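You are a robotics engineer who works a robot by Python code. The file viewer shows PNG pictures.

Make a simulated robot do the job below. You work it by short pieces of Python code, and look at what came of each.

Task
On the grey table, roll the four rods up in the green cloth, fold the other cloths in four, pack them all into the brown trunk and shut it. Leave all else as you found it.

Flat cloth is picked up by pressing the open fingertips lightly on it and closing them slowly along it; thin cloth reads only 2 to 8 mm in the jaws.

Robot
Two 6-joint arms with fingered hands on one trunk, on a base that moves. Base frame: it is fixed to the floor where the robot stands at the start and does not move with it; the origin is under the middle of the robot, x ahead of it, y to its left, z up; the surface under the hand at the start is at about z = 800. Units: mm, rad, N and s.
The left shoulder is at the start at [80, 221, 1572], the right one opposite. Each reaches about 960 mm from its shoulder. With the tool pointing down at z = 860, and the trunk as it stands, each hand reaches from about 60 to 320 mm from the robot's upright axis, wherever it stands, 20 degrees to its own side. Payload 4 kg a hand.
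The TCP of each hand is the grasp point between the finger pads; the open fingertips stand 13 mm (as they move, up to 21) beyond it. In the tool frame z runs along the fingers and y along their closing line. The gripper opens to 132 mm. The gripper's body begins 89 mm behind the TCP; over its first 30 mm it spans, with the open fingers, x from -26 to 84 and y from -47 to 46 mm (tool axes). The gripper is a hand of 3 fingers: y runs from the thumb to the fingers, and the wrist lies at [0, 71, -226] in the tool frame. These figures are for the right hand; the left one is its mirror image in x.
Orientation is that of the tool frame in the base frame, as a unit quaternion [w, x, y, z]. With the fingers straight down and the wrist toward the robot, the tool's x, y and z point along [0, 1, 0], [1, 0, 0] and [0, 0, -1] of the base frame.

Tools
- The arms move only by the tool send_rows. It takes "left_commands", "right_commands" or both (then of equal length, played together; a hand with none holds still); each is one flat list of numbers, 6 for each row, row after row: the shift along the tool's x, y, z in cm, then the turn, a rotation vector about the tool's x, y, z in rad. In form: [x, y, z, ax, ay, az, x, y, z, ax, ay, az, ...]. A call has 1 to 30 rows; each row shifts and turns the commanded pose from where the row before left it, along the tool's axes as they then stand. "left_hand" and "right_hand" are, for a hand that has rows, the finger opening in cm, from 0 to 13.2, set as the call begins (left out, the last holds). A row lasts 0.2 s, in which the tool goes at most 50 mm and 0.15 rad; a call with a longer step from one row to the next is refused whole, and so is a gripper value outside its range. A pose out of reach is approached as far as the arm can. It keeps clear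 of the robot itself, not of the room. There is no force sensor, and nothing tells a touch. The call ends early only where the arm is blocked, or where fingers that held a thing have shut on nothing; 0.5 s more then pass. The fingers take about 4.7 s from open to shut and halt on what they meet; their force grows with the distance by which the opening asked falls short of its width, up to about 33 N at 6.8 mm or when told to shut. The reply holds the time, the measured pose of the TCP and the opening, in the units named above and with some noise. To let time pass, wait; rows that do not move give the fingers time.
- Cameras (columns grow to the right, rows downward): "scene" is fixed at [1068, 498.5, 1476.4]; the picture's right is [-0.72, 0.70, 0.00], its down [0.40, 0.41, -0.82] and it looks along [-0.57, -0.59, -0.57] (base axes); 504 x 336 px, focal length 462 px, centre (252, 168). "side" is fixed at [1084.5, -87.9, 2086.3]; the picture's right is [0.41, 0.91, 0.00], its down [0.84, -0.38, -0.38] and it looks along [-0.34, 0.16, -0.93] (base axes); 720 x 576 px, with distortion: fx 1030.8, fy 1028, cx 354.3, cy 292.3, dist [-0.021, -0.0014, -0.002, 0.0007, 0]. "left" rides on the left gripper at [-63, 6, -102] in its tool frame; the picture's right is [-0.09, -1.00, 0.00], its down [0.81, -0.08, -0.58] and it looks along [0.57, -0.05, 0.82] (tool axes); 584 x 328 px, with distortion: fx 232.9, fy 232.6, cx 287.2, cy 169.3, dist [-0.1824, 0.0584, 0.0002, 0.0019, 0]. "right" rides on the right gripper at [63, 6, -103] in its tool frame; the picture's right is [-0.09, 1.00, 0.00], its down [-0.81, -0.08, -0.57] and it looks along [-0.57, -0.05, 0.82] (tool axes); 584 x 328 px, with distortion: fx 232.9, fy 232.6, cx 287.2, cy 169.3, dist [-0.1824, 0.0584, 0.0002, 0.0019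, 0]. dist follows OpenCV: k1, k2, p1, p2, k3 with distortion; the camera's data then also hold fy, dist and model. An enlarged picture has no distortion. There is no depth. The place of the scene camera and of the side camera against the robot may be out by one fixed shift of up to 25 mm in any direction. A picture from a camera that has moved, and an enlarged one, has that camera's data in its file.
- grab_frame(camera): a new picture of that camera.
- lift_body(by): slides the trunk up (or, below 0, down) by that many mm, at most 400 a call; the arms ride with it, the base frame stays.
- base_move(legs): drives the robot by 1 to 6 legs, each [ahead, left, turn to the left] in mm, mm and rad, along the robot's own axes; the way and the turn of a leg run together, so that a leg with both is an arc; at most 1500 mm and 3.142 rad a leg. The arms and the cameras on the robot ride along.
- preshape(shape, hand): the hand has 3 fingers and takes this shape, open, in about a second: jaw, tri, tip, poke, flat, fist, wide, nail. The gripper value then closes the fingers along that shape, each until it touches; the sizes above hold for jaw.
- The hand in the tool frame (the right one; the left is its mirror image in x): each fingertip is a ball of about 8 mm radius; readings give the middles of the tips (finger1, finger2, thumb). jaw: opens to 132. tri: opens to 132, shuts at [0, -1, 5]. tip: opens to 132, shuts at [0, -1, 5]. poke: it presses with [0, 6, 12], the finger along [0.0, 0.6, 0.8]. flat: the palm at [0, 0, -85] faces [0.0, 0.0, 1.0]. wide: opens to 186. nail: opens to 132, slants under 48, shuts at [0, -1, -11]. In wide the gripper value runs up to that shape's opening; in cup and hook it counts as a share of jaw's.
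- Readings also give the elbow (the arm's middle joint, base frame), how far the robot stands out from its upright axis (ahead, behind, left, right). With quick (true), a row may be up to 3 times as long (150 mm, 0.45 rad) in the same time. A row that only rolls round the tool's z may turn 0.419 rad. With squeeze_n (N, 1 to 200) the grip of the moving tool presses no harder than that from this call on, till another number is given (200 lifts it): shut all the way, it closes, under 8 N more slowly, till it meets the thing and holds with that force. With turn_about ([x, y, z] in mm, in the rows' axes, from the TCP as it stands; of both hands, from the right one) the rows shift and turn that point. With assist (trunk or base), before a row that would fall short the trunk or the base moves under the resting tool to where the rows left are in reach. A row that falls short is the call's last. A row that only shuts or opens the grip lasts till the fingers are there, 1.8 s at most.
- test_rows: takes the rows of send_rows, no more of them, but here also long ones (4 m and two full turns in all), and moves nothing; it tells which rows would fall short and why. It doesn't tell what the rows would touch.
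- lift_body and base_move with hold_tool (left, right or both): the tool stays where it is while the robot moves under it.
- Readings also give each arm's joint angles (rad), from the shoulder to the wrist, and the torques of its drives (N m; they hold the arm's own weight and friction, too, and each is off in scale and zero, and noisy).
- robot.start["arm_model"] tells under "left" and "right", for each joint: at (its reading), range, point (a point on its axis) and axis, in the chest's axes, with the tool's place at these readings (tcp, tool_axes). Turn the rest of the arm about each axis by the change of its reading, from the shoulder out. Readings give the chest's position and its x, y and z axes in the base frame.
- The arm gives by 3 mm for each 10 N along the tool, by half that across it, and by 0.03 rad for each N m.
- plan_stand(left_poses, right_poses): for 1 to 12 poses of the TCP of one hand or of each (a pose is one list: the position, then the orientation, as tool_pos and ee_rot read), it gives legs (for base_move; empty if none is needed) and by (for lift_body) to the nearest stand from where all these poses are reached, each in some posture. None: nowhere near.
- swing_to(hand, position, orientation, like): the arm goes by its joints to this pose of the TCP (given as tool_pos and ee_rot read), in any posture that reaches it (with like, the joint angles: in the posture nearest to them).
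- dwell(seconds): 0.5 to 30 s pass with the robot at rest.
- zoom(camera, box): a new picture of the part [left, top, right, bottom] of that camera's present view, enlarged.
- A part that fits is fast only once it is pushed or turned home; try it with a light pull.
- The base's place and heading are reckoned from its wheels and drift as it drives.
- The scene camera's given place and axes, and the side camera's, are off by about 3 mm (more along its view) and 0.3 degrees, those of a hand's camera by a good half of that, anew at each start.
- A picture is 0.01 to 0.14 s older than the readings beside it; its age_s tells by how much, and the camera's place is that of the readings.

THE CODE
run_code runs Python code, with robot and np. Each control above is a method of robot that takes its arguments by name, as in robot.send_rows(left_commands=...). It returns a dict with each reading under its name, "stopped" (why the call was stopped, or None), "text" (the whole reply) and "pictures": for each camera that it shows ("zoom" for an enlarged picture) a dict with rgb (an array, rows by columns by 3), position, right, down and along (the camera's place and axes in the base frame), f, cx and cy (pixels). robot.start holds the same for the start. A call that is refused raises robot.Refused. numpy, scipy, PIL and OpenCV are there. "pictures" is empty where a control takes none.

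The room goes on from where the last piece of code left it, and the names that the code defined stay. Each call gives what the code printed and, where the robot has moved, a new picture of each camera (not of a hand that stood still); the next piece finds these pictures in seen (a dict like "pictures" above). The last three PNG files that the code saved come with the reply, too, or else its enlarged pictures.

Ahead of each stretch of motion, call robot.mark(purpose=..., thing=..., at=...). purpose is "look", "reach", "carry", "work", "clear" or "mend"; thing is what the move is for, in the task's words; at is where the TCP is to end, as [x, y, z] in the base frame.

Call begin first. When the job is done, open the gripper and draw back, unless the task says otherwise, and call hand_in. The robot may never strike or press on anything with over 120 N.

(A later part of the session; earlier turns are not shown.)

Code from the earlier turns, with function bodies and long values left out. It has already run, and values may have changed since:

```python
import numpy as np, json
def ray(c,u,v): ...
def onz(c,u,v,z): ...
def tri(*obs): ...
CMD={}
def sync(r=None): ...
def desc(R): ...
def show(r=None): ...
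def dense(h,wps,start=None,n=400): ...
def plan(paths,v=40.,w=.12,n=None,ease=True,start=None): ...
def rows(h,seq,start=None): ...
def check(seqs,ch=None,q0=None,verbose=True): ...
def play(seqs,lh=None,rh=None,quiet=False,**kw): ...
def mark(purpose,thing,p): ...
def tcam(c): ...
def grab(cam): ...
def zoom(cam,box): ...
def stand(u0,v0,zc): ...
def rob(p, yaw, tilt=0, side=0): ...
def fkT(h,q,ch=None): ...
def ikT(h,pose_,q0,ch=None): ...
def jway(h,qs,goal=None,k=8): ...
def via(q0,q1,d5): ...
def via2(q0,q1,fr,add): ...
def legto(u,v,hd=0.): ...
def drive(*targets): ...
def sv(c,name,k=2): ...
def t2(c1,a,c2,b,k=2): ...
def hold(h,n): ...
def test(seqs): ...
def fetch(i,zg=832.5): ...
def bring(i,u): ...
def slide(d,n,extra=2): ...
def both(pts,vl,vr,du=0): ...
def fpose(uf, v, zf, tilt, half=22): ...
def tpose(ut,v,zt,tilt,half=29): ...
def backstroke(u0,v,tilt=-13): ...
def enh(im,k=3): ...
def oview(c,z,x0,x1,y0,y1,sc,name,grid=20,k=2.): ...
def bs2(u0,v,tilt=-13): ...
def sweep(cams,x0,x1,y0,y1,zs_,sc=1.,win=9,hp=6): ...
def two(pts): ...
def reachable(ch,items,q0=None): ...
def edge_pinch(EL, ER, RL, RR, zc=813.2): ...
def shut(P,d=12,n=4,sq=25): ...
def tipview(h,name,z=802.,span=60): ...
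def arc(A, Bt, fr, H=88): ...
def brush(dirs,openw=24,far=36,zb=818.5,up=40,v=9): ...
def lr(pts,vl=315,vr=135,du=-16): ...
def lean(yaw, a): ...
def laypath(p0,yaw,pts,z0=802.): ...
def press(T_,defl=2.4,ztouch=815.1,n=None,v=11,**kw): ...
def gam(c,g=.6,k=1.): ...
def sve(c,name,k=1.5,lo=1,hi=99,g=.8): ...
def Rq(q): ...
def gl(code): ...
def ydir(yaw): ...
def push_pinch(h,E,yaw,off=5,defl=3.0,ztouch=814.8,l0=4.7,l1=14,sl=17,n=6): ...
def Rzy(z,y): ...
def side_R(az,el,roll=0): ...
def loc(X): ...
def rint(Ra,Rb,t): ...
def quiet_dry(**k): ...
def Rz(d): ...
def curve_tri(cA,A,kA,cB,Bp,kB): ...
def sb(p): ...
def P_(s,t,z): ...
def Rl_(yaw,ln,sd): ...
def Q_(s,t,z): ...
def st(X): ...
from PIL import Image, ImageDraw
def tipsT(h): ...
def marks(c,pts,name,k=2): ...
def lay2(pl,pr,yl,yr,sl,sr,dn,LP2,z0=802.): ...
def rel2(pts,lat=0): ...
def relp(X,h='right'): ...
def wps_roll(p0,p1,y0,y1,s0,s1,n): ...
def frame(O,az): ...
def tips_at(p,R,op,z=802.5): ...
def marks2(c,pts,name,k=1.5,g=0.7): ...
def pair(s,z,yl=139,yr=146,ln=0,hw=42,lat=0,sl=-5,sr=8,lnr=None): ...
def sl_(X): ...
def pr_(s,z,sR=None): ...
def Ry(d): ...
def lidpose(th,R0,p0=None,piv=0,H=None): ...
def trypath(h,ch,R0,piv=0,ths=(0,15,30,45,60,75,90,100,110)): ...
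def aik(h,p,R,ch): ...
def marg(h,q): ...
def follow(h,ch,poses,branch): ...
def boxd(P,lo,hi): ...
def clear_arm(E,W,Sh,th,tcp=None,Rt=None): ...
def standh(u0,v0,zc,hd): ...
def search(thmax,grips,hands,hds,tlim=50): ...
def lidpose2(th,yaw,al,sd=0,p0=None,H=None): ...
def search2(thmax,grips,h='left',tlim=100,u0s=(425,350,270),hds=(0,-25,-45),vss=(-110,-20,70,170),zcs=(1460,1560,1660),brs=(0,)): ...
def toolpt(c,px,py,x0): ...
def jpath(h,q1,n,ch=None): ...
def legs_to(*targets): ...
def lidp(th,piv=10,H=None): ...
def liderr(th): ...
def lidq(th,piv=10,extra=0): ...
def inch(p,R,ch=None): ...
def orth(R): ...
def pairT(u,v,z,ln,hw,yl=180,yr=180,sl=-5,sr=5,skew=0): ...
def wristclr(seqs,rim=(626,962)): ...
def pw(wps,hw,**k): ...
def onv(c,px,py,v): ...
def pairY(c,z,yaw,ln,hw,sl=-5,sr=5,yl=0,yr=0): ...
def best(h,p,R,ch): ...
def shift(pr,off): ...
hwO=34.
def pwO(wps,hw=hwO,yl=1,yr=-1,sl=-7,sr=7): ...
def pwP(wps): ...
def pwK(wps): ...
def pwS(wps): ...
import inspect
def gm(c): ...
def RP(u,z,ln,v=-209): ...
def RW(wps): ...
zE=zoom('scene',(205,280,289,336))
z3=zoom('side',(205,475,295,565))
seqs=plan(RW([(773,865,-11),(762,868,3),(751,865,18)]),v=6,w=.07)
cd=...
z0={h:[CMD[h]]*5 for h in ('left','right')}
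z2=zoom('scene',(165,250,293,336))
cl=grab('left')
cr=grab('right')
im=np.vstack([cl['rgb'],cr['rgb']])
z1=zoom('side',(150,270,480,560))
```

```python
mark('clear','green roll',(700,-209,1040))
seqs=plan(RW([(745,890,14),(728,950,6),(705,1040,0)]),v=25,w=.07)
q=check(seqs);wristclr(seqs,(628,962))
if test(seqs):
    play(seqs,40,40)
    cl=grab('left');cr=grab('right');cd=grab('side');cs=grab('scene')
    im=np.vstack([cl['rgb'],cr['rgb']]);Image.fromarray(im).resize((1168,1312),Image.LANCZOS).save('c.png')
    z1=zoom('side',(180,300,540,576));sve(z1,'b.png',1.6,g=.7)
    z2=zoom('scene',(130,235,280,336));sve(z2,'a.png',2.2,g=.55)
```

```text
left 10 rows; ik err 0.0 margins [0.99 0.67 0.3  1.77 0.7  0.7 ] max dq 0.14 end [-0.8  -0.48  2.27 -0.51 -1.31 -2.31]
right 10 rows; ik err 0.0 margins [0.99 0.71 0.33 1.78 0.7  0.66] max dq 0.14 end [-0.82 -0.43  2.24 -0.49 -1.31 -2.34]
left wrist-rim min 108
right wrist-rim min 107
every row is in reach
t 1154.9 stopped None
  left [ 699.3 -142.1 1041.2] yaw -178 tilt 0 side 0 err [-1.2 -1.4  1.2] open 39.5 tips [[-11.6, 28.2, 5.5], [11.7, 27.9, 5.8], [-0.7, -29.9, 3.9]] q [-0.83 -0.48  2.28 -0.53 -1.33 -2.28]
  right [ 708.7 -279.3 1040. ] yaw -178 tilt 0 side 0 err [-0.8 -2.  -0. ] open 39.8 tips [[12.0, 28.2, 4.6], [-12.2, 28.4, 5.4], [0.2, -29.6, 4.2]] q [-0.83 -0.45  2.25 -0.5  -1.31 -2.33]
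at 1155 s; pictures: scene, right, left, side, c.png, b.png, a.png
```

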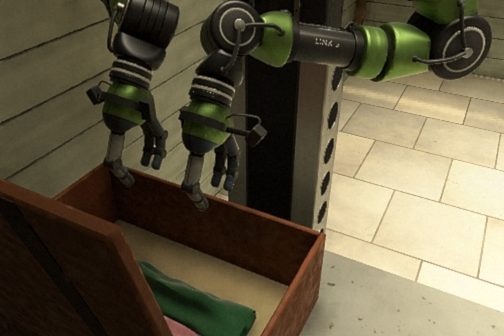

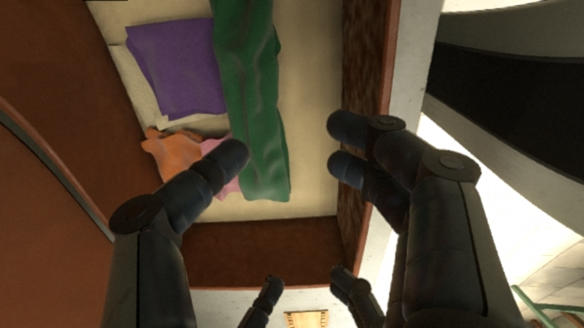

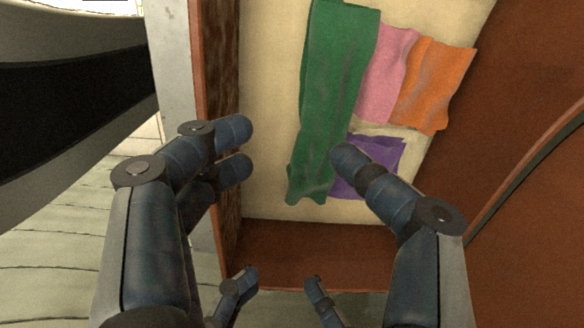

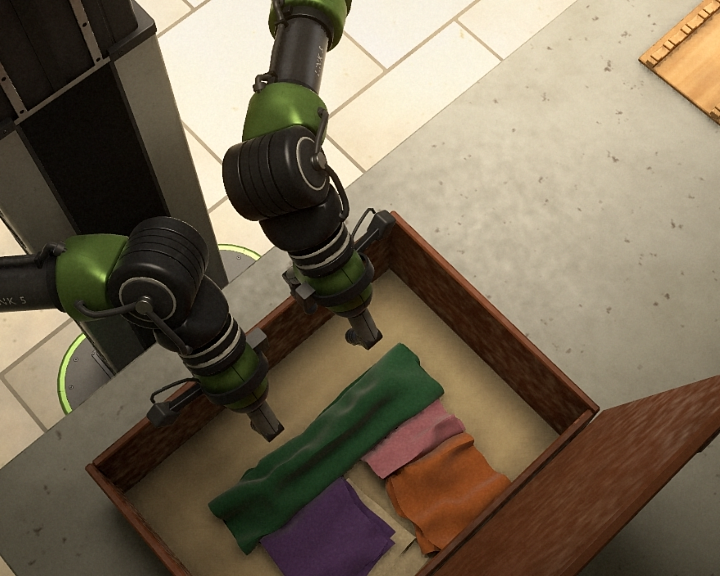

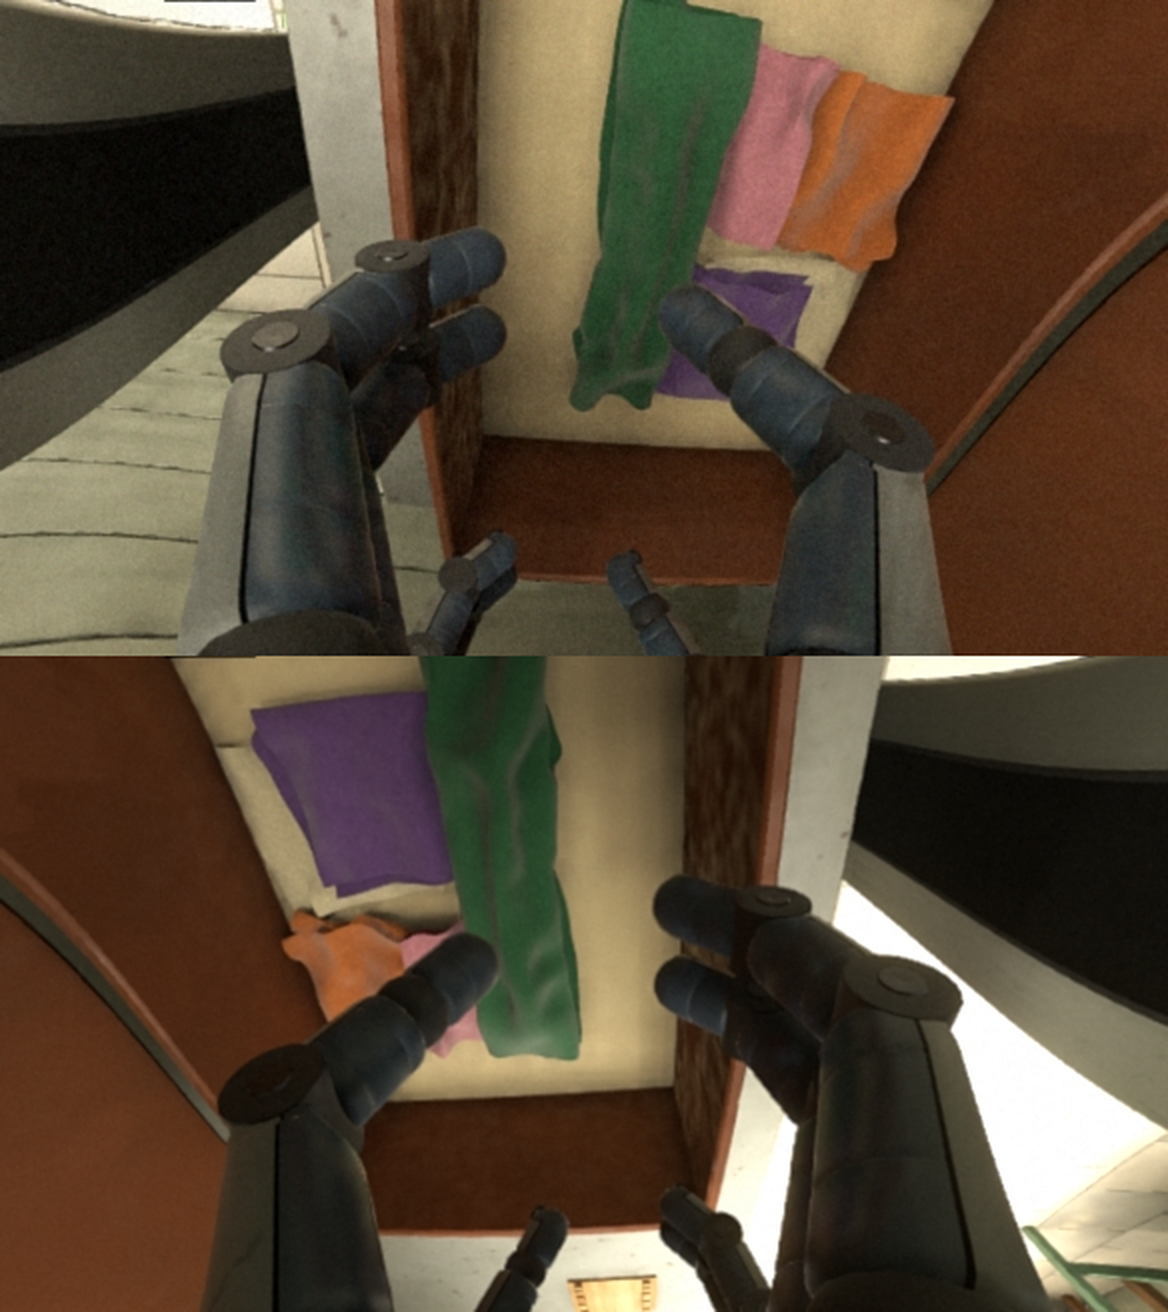

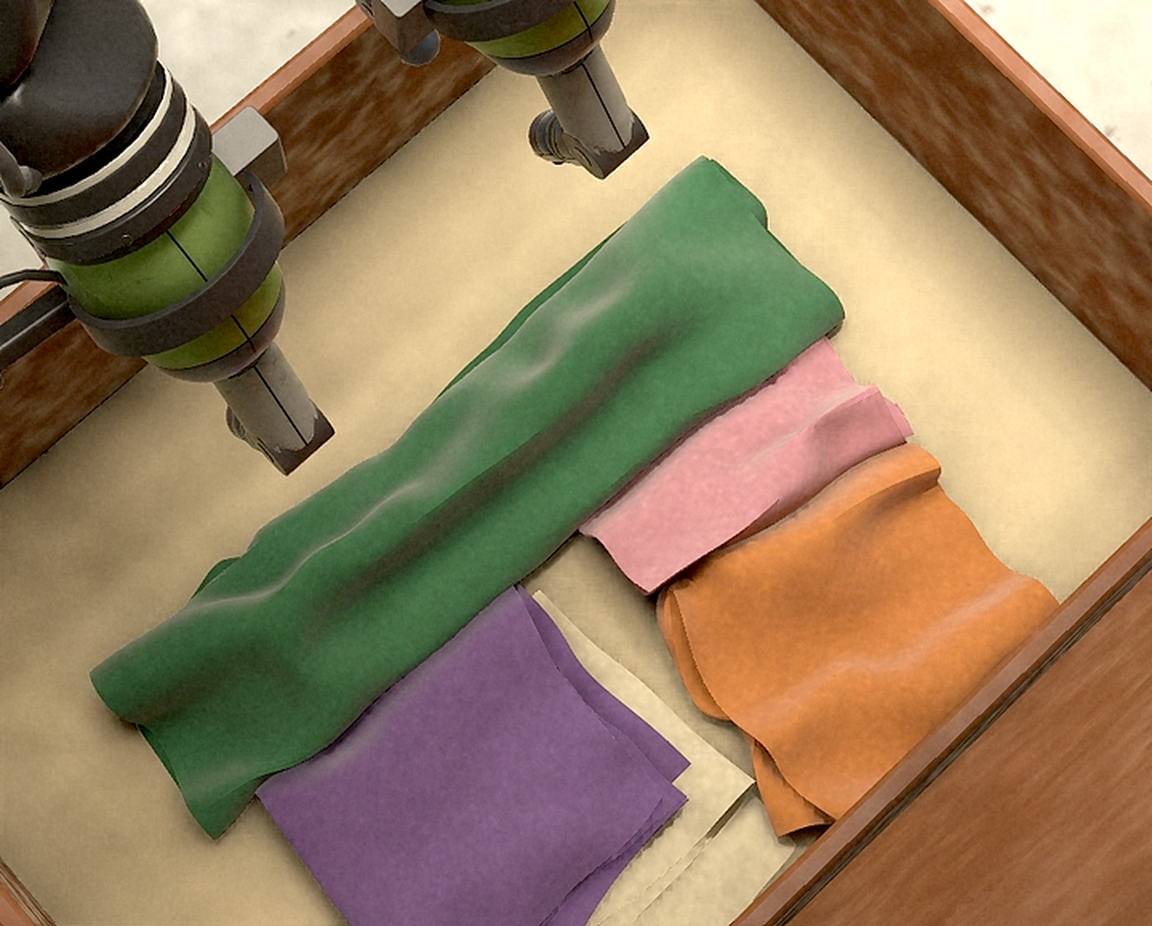

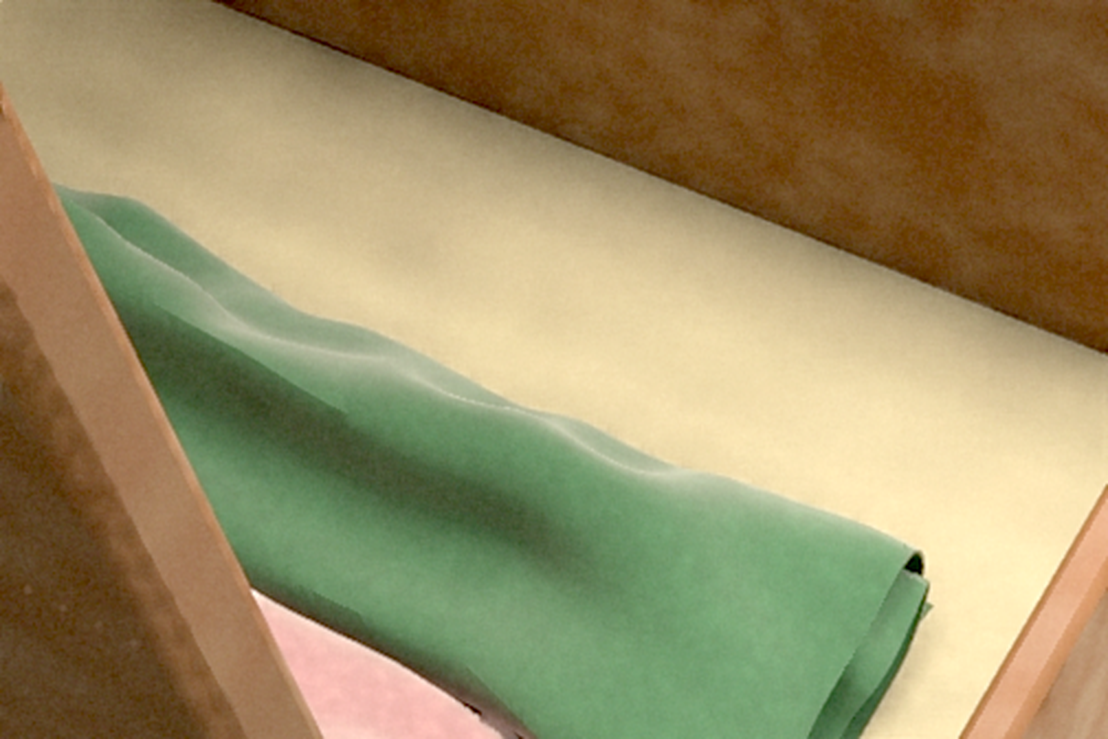

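```python
z1=zoom('side',(225,490,325,570));sve(z1,'a.png',1.5,g=.6)
z2=zoom('side',(320,420,420,500));sve(z2,'b.png',1.5,g=.6)
z3=zoom('side',(390,370,490,450));sve(z3,'c.png',1.5,g=.6)
```

```text
at 1155 s; pictures: a.png, b.png, c.png
```

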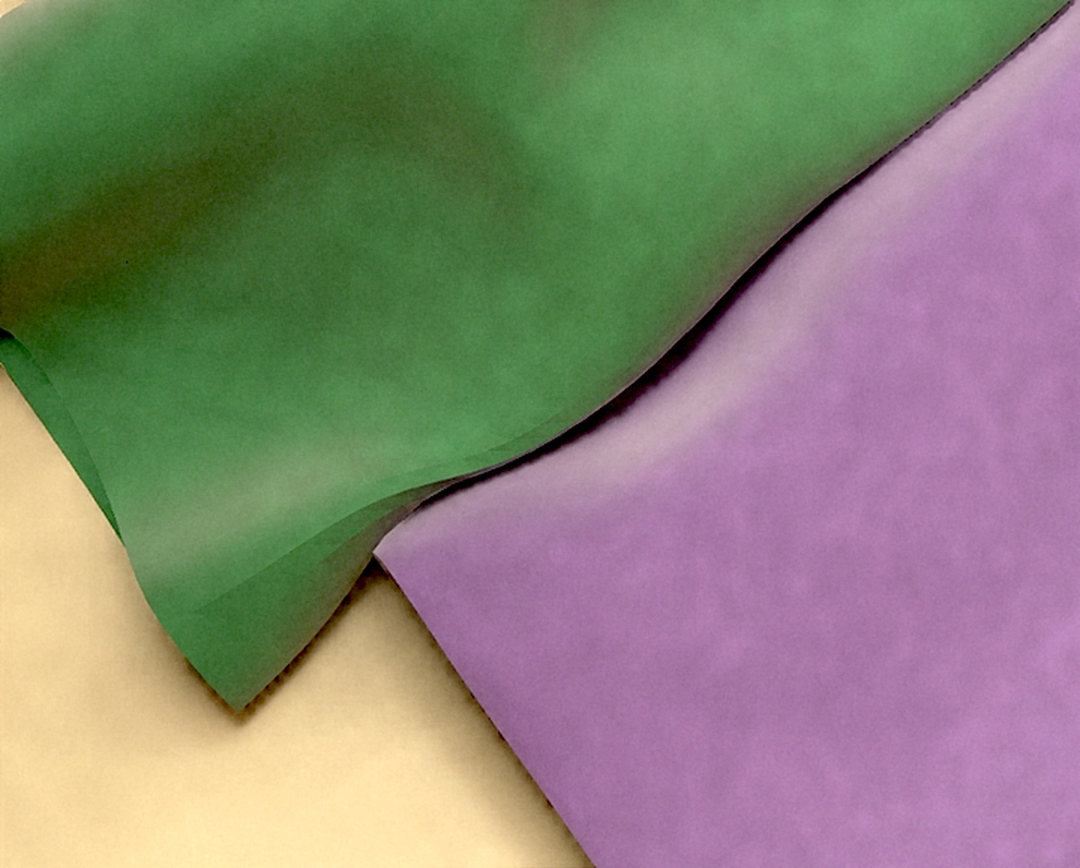

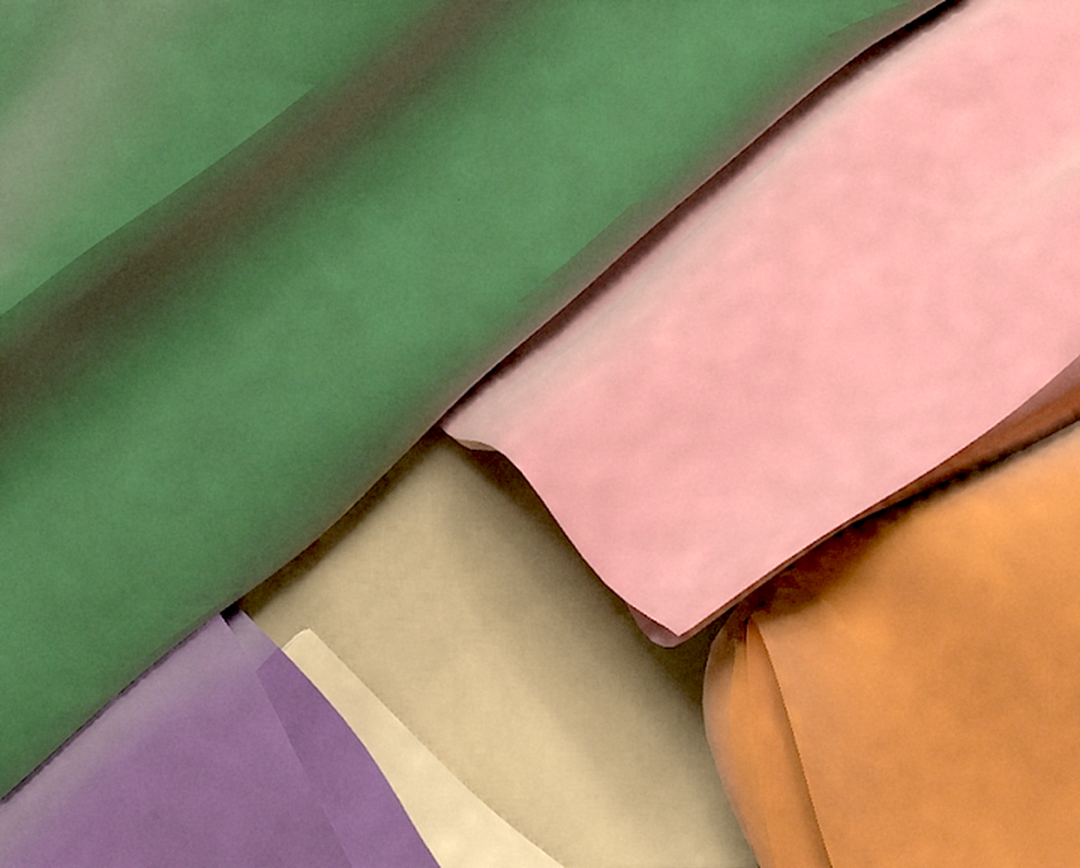

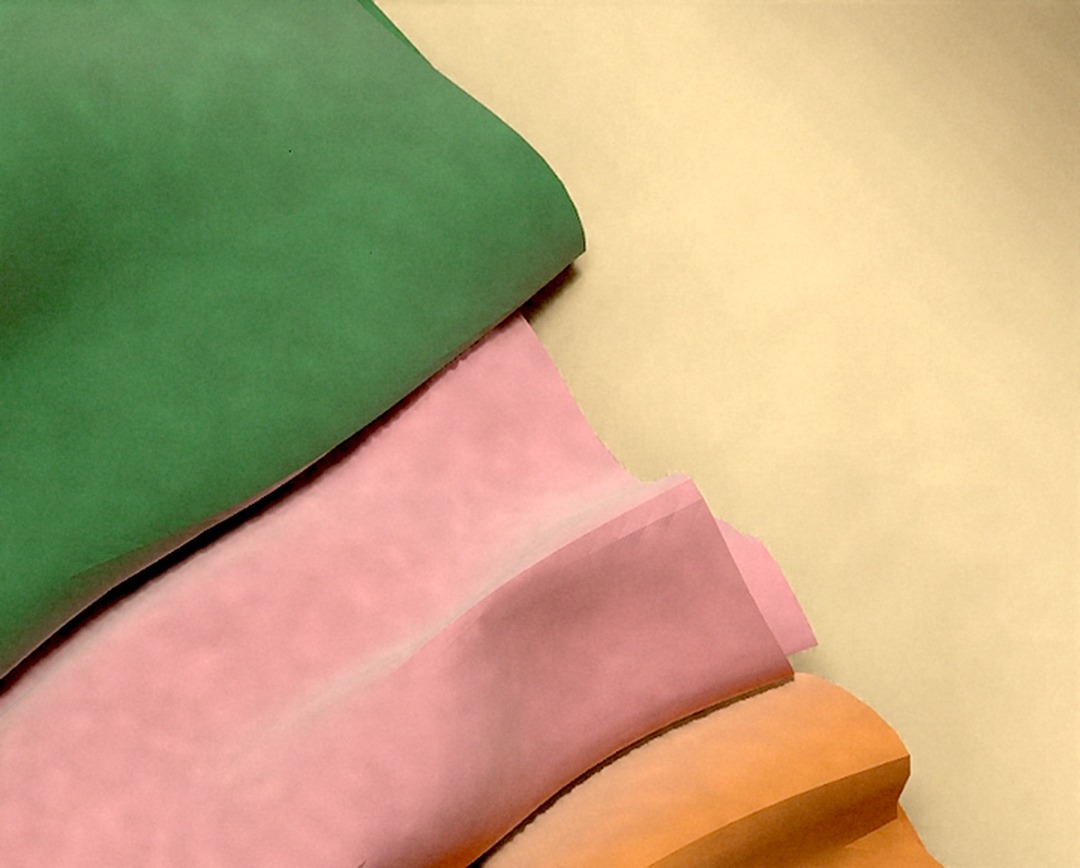

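```python
z1=zoom('side',(190,320,540,576))
oview(z1,822,680,970,-420,-40,3.0,'a.png',k=1.0)
zl=zoom('left',(270,0,500,220));sve(zl,'b.png',2.6,g=.7)
zr=zoom('right',(90,0,310,210));sve(zr,'c.png',2.6,g=.7)
```

```text
at 1155 s; pictures: a.png, b.png, c.png
```

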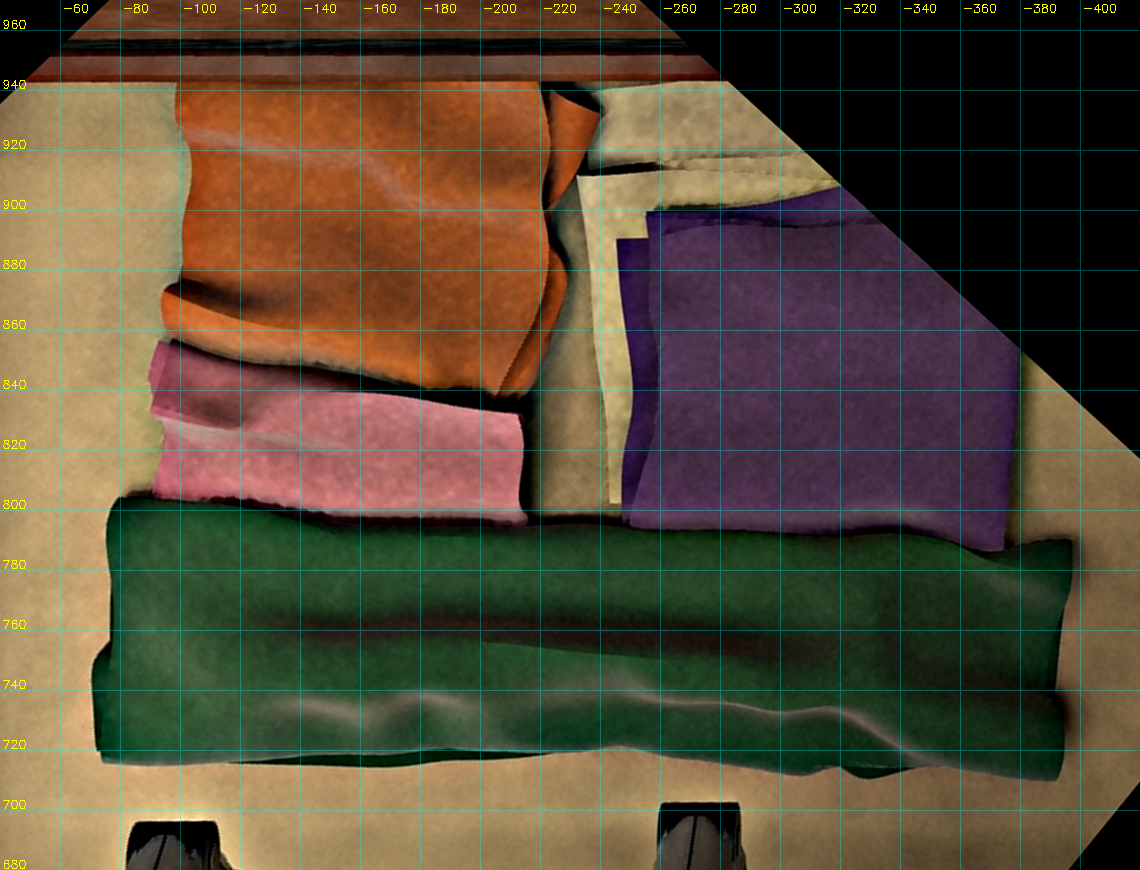

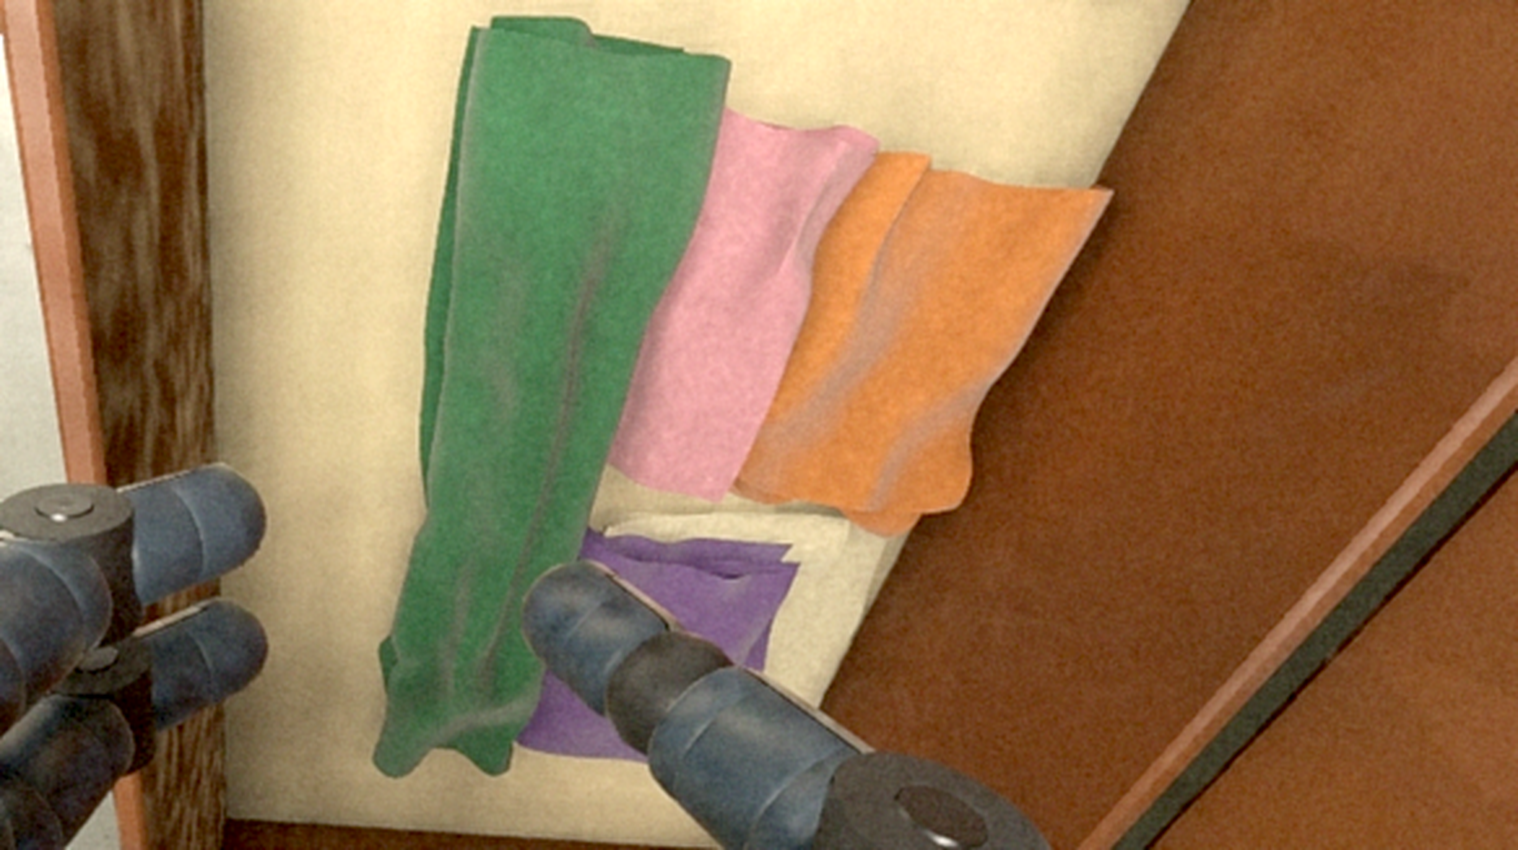

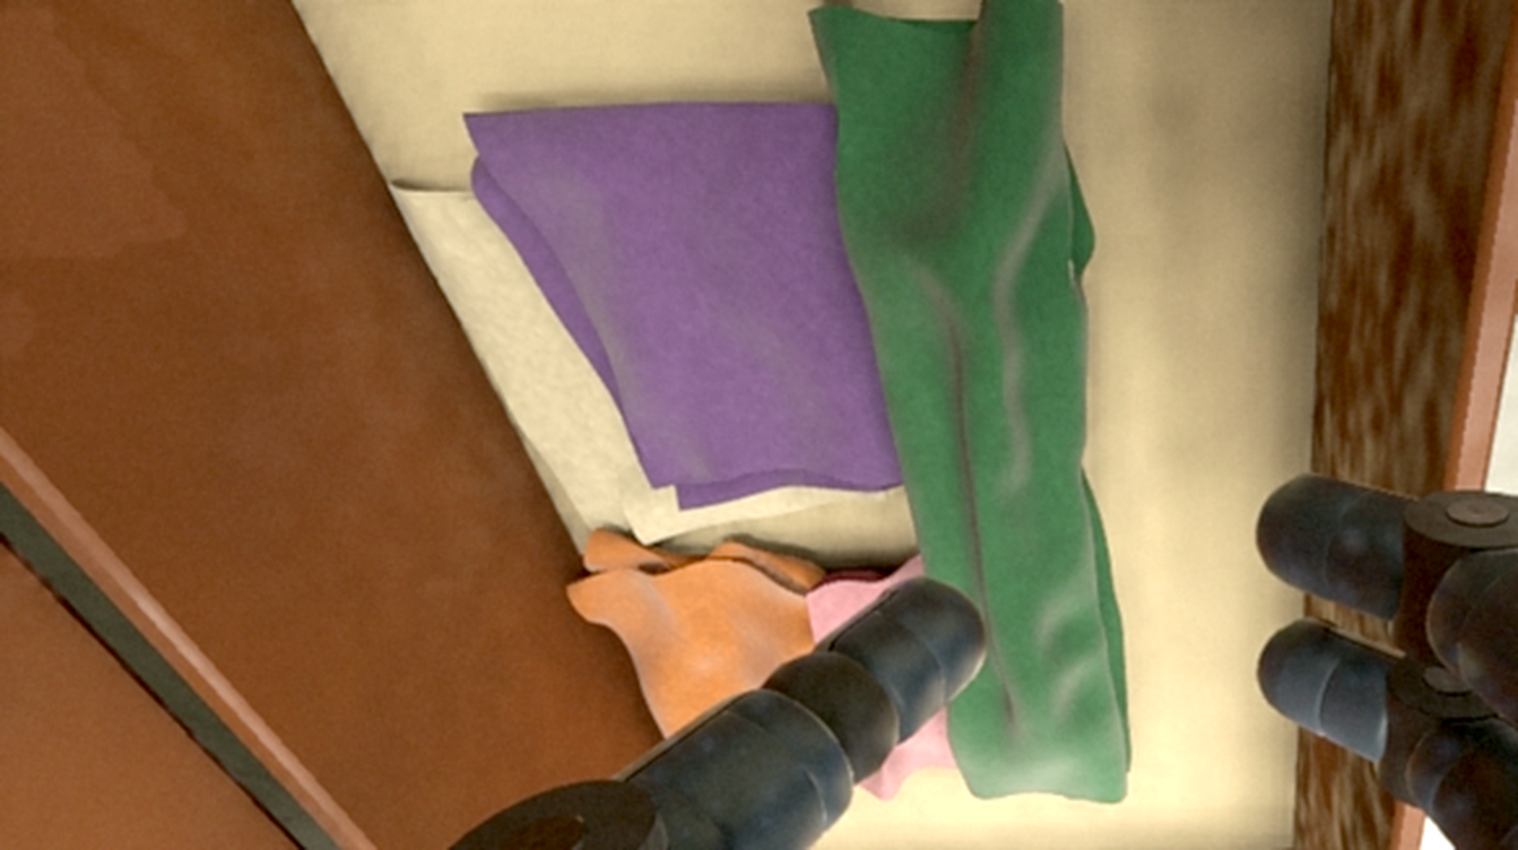

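```python
zl=zoom('left',(365,5,495,145));sve(zl,'a.png',2.6,g=.8)
zr=zoom('right',(125,110,255,210));sve(zr,'b.png',2.6,g=.8)
zs=zoom('side',(370,400,530,565));sve(zs,'c.png',1.7,g=.8)
print(zl['rgb'].shape,zr['rgb'].shape,zs['rgb'].shape)
```

```text
(327, 584, 3) (327, 584, 3) (579, 720, 3)
at 1155 s; pictures: a.png, b.png, c.png
```

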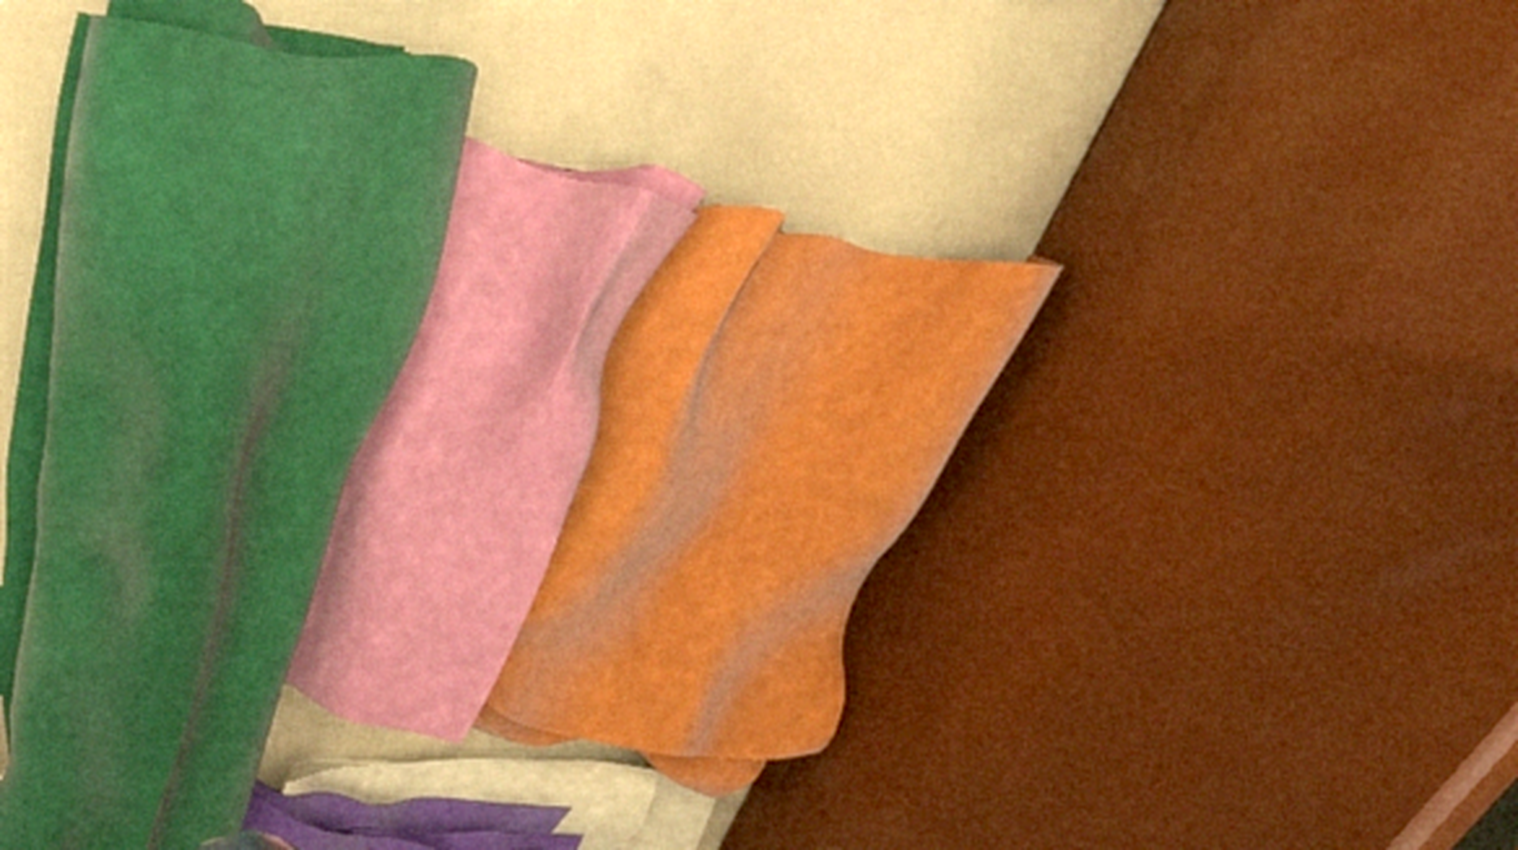

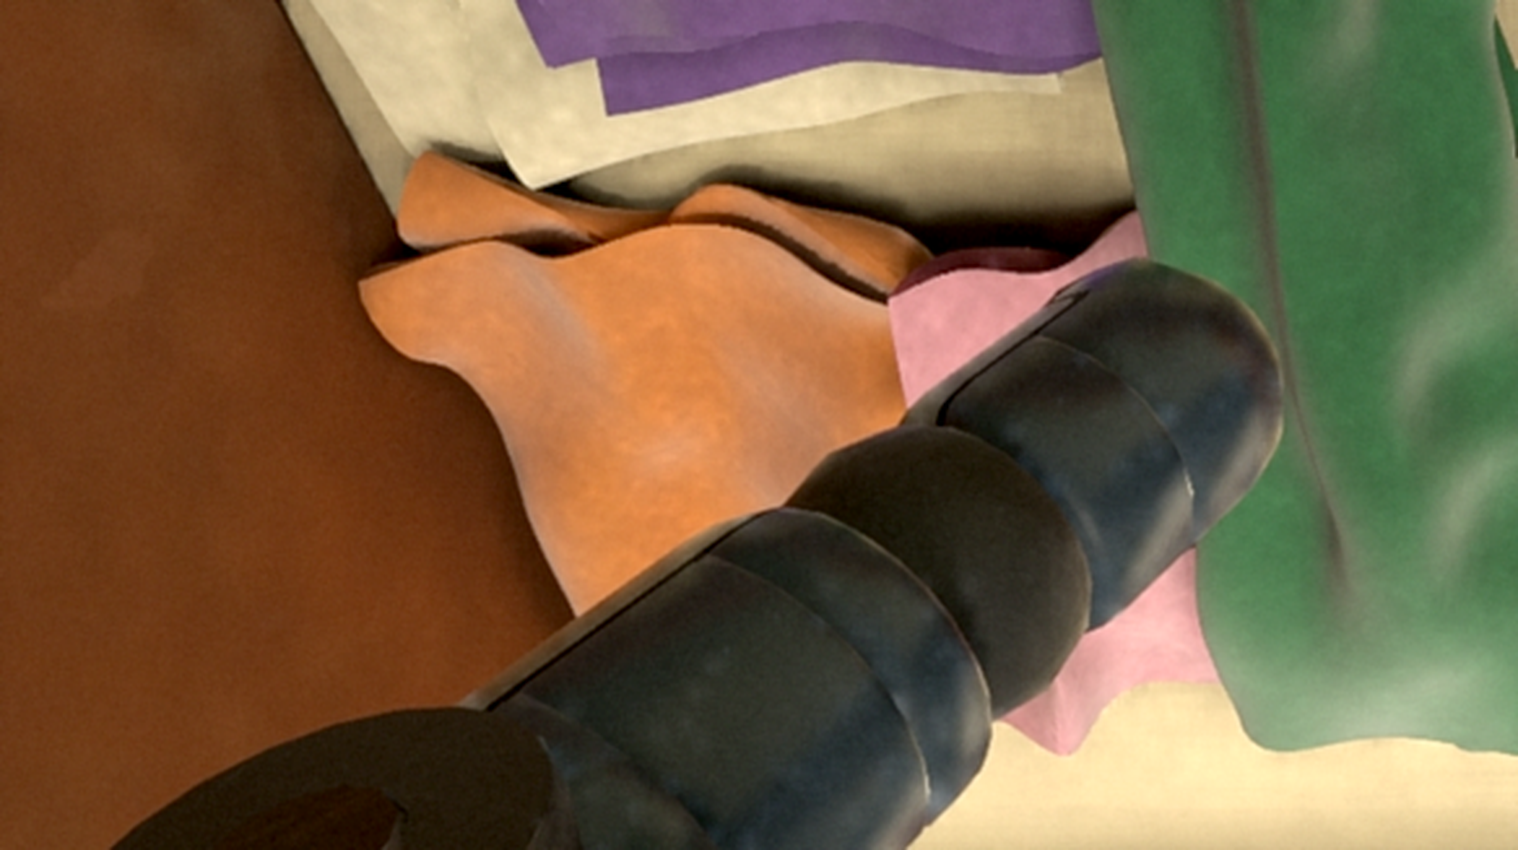

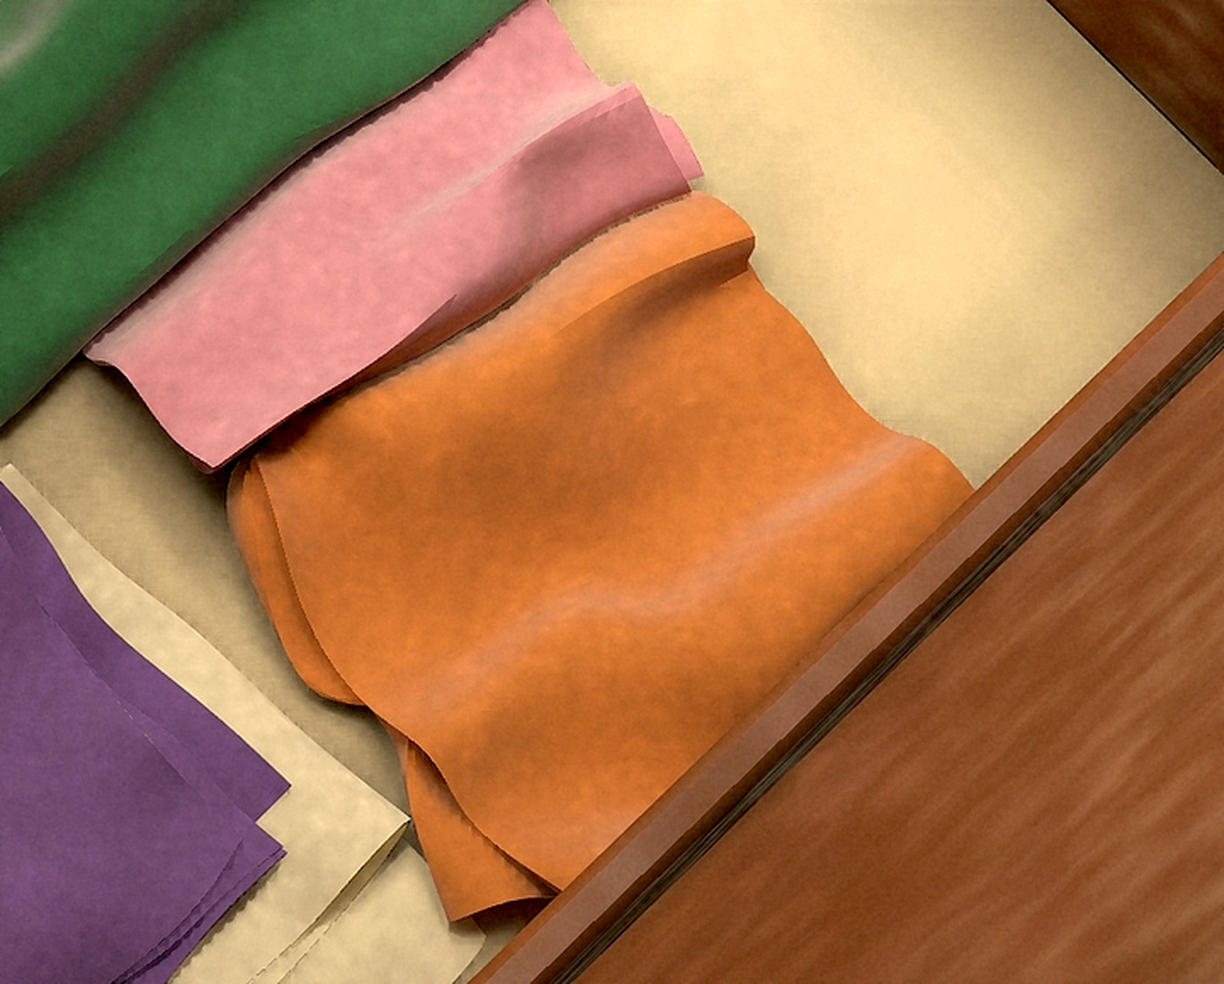

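```python
k=2.6;ks=1.7
print('pink far right top',tri((zl,462/k,738/k),(zr,890/k,297/k)))
print('orange far right top',tri((zl,822/k,750/k),(zr,360/k,285/k)))
print('orange low corner',tri((zl,725/k,793/k),(zr,428/k,153/k)))
print('pink far-left ridge',tri((zl,650/k,192/k),(zr,1065/k,752/k)))
print('purple corner',tri((zl,570/k,807/k),(zr,607/k,115/k)), 'side on same z',onz(zs,290/ks,787/ks,835))
print('beige corner',tri((zl,657/k,770/k),(zr,533/k,188/k)))
def onu(c,px,py,u):
    p,r=ray(c,px,py); return p+r*(u-p[0])/r[0]
print('orange far-left corner on wall',onu(zl,1062/k,266/k,952).round(0), 'floor line',onz(zl,1035/k,250/k,813).round(0),onz(zl,735/k,820/k,813).round(0))
for p_ in ((960,440),(860,585),(845,700)): print(onu(zl,p_[0]/k,p_[1]/k,953).round(0))
for nm in ('GREEN','ORANGE','PINK','SIZES','dims'):
    if nm in globals(): print(nm,globals()[nm])
```

```text
pink far right top (array([ 844. , -189.4,  845.8]), [1.4, 1.4])
orange far right top (array([ 959.1, -187.2,  824.7]), [1.1, 1.1])
orange low corner (array([ 945.4, -208.3,  811.8]), [3.5, 3.5])
pink far-left ridge (array([839.6, -67.6, 840.4]), [1.5, 1.5])
purple corner (array([ 900.2, -217.1,  817.4]), [0.9, 0.9]) side on same z [ 891.66936394 -247.55991742  835.        ]
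beige corner (array([ 921.2, -202.5,  816.4]), [0.9, 0.9])
orange far-left corner on wall [952. -68. 822.] floor line [951. -65. 813.] [ 957. -217.  813.]
[ 953. -106.  820.]
[ 953. -144.  814.]
[ 953. -170.  832.]
at 1155 s; pictures: none, as the robot has not moved
```

```python
zl=zoom('left',(270,0,500,220));zr=zoom('right',(90,0,310,210))
oview(zl,818,680,970,-400,-20,3.0,'a.png',k=1.0)
oview(zr,818,680,970,-400,-20,3.0,'b.png',k=1.0)
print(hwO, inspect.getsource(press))
```

```text
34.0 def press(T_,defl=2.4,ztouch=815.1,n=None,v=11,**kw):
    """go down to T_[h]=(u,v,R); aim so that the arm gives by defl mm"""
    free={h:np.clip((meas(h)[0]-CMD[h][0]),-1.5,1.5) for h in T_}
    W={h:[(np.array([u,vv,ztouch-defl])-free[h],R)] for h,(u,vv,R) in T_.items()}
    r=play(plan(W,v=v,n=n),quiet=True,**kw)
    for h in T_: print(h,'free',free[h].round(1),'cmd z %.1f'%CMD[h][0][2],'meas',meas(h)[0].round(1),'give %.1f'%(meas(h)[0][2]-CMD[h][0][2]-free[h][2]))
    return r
at 1155 s; pictures: a.png, b.png
```

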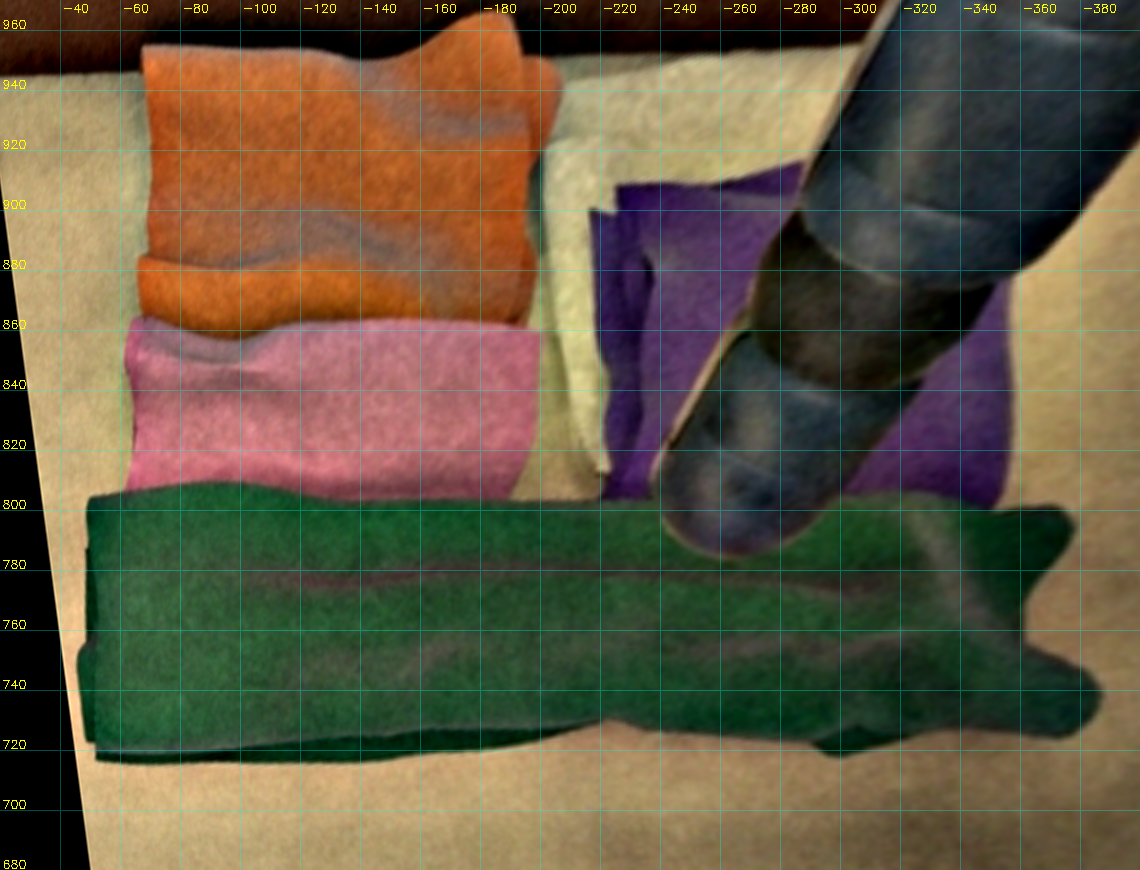

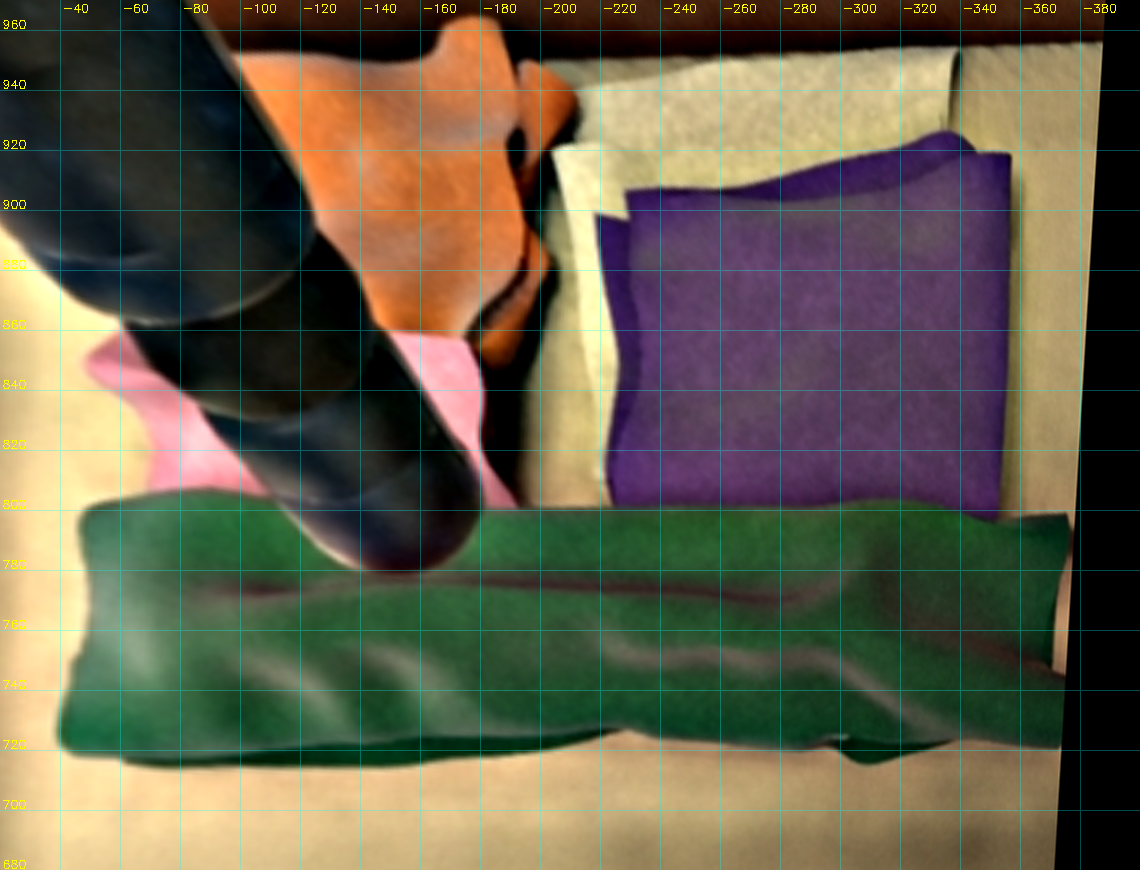

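```python
mark('mend','green roll (ease it off the folded cloths)',(722,-206,828))
r=robot.preshape(shape='poke',hand='left');sync(r);show()
cl=grab('left');sv(cl,'a.png',2)
z2=zoom('scene',(140,70,300,230));sve(z2,'b.png',2,g=.55)
```

```text
t 1156.5 stopped None
  left [ 699.3 -142.2 1041.3] yaw -178 tilt 0 side 0 err [0. 0. 0.] open 0.0 tips [[-12.5, 12.0, -22.0], [11.3, 14.0, -20.9], [-0.8, 24.4, -14.3]] q [-0.83 -0.48  2.28 -0.53 -1.33 -2.28]
  right [ 708.6 -279.3 1039.8] yaw -178 tilt 0 side 0 err [0. 0. 0.] open 39.8 tips [[12.0, 28.2, 4.6], [-12.2, 28.4, 5.4], [0.2, -29.6, 4.2]] q [-0.83 -0.45  2.25 -0.5  -1.31 -2.33]
at 1157 s; pictures: scene, left, side, a.png, b.png
```

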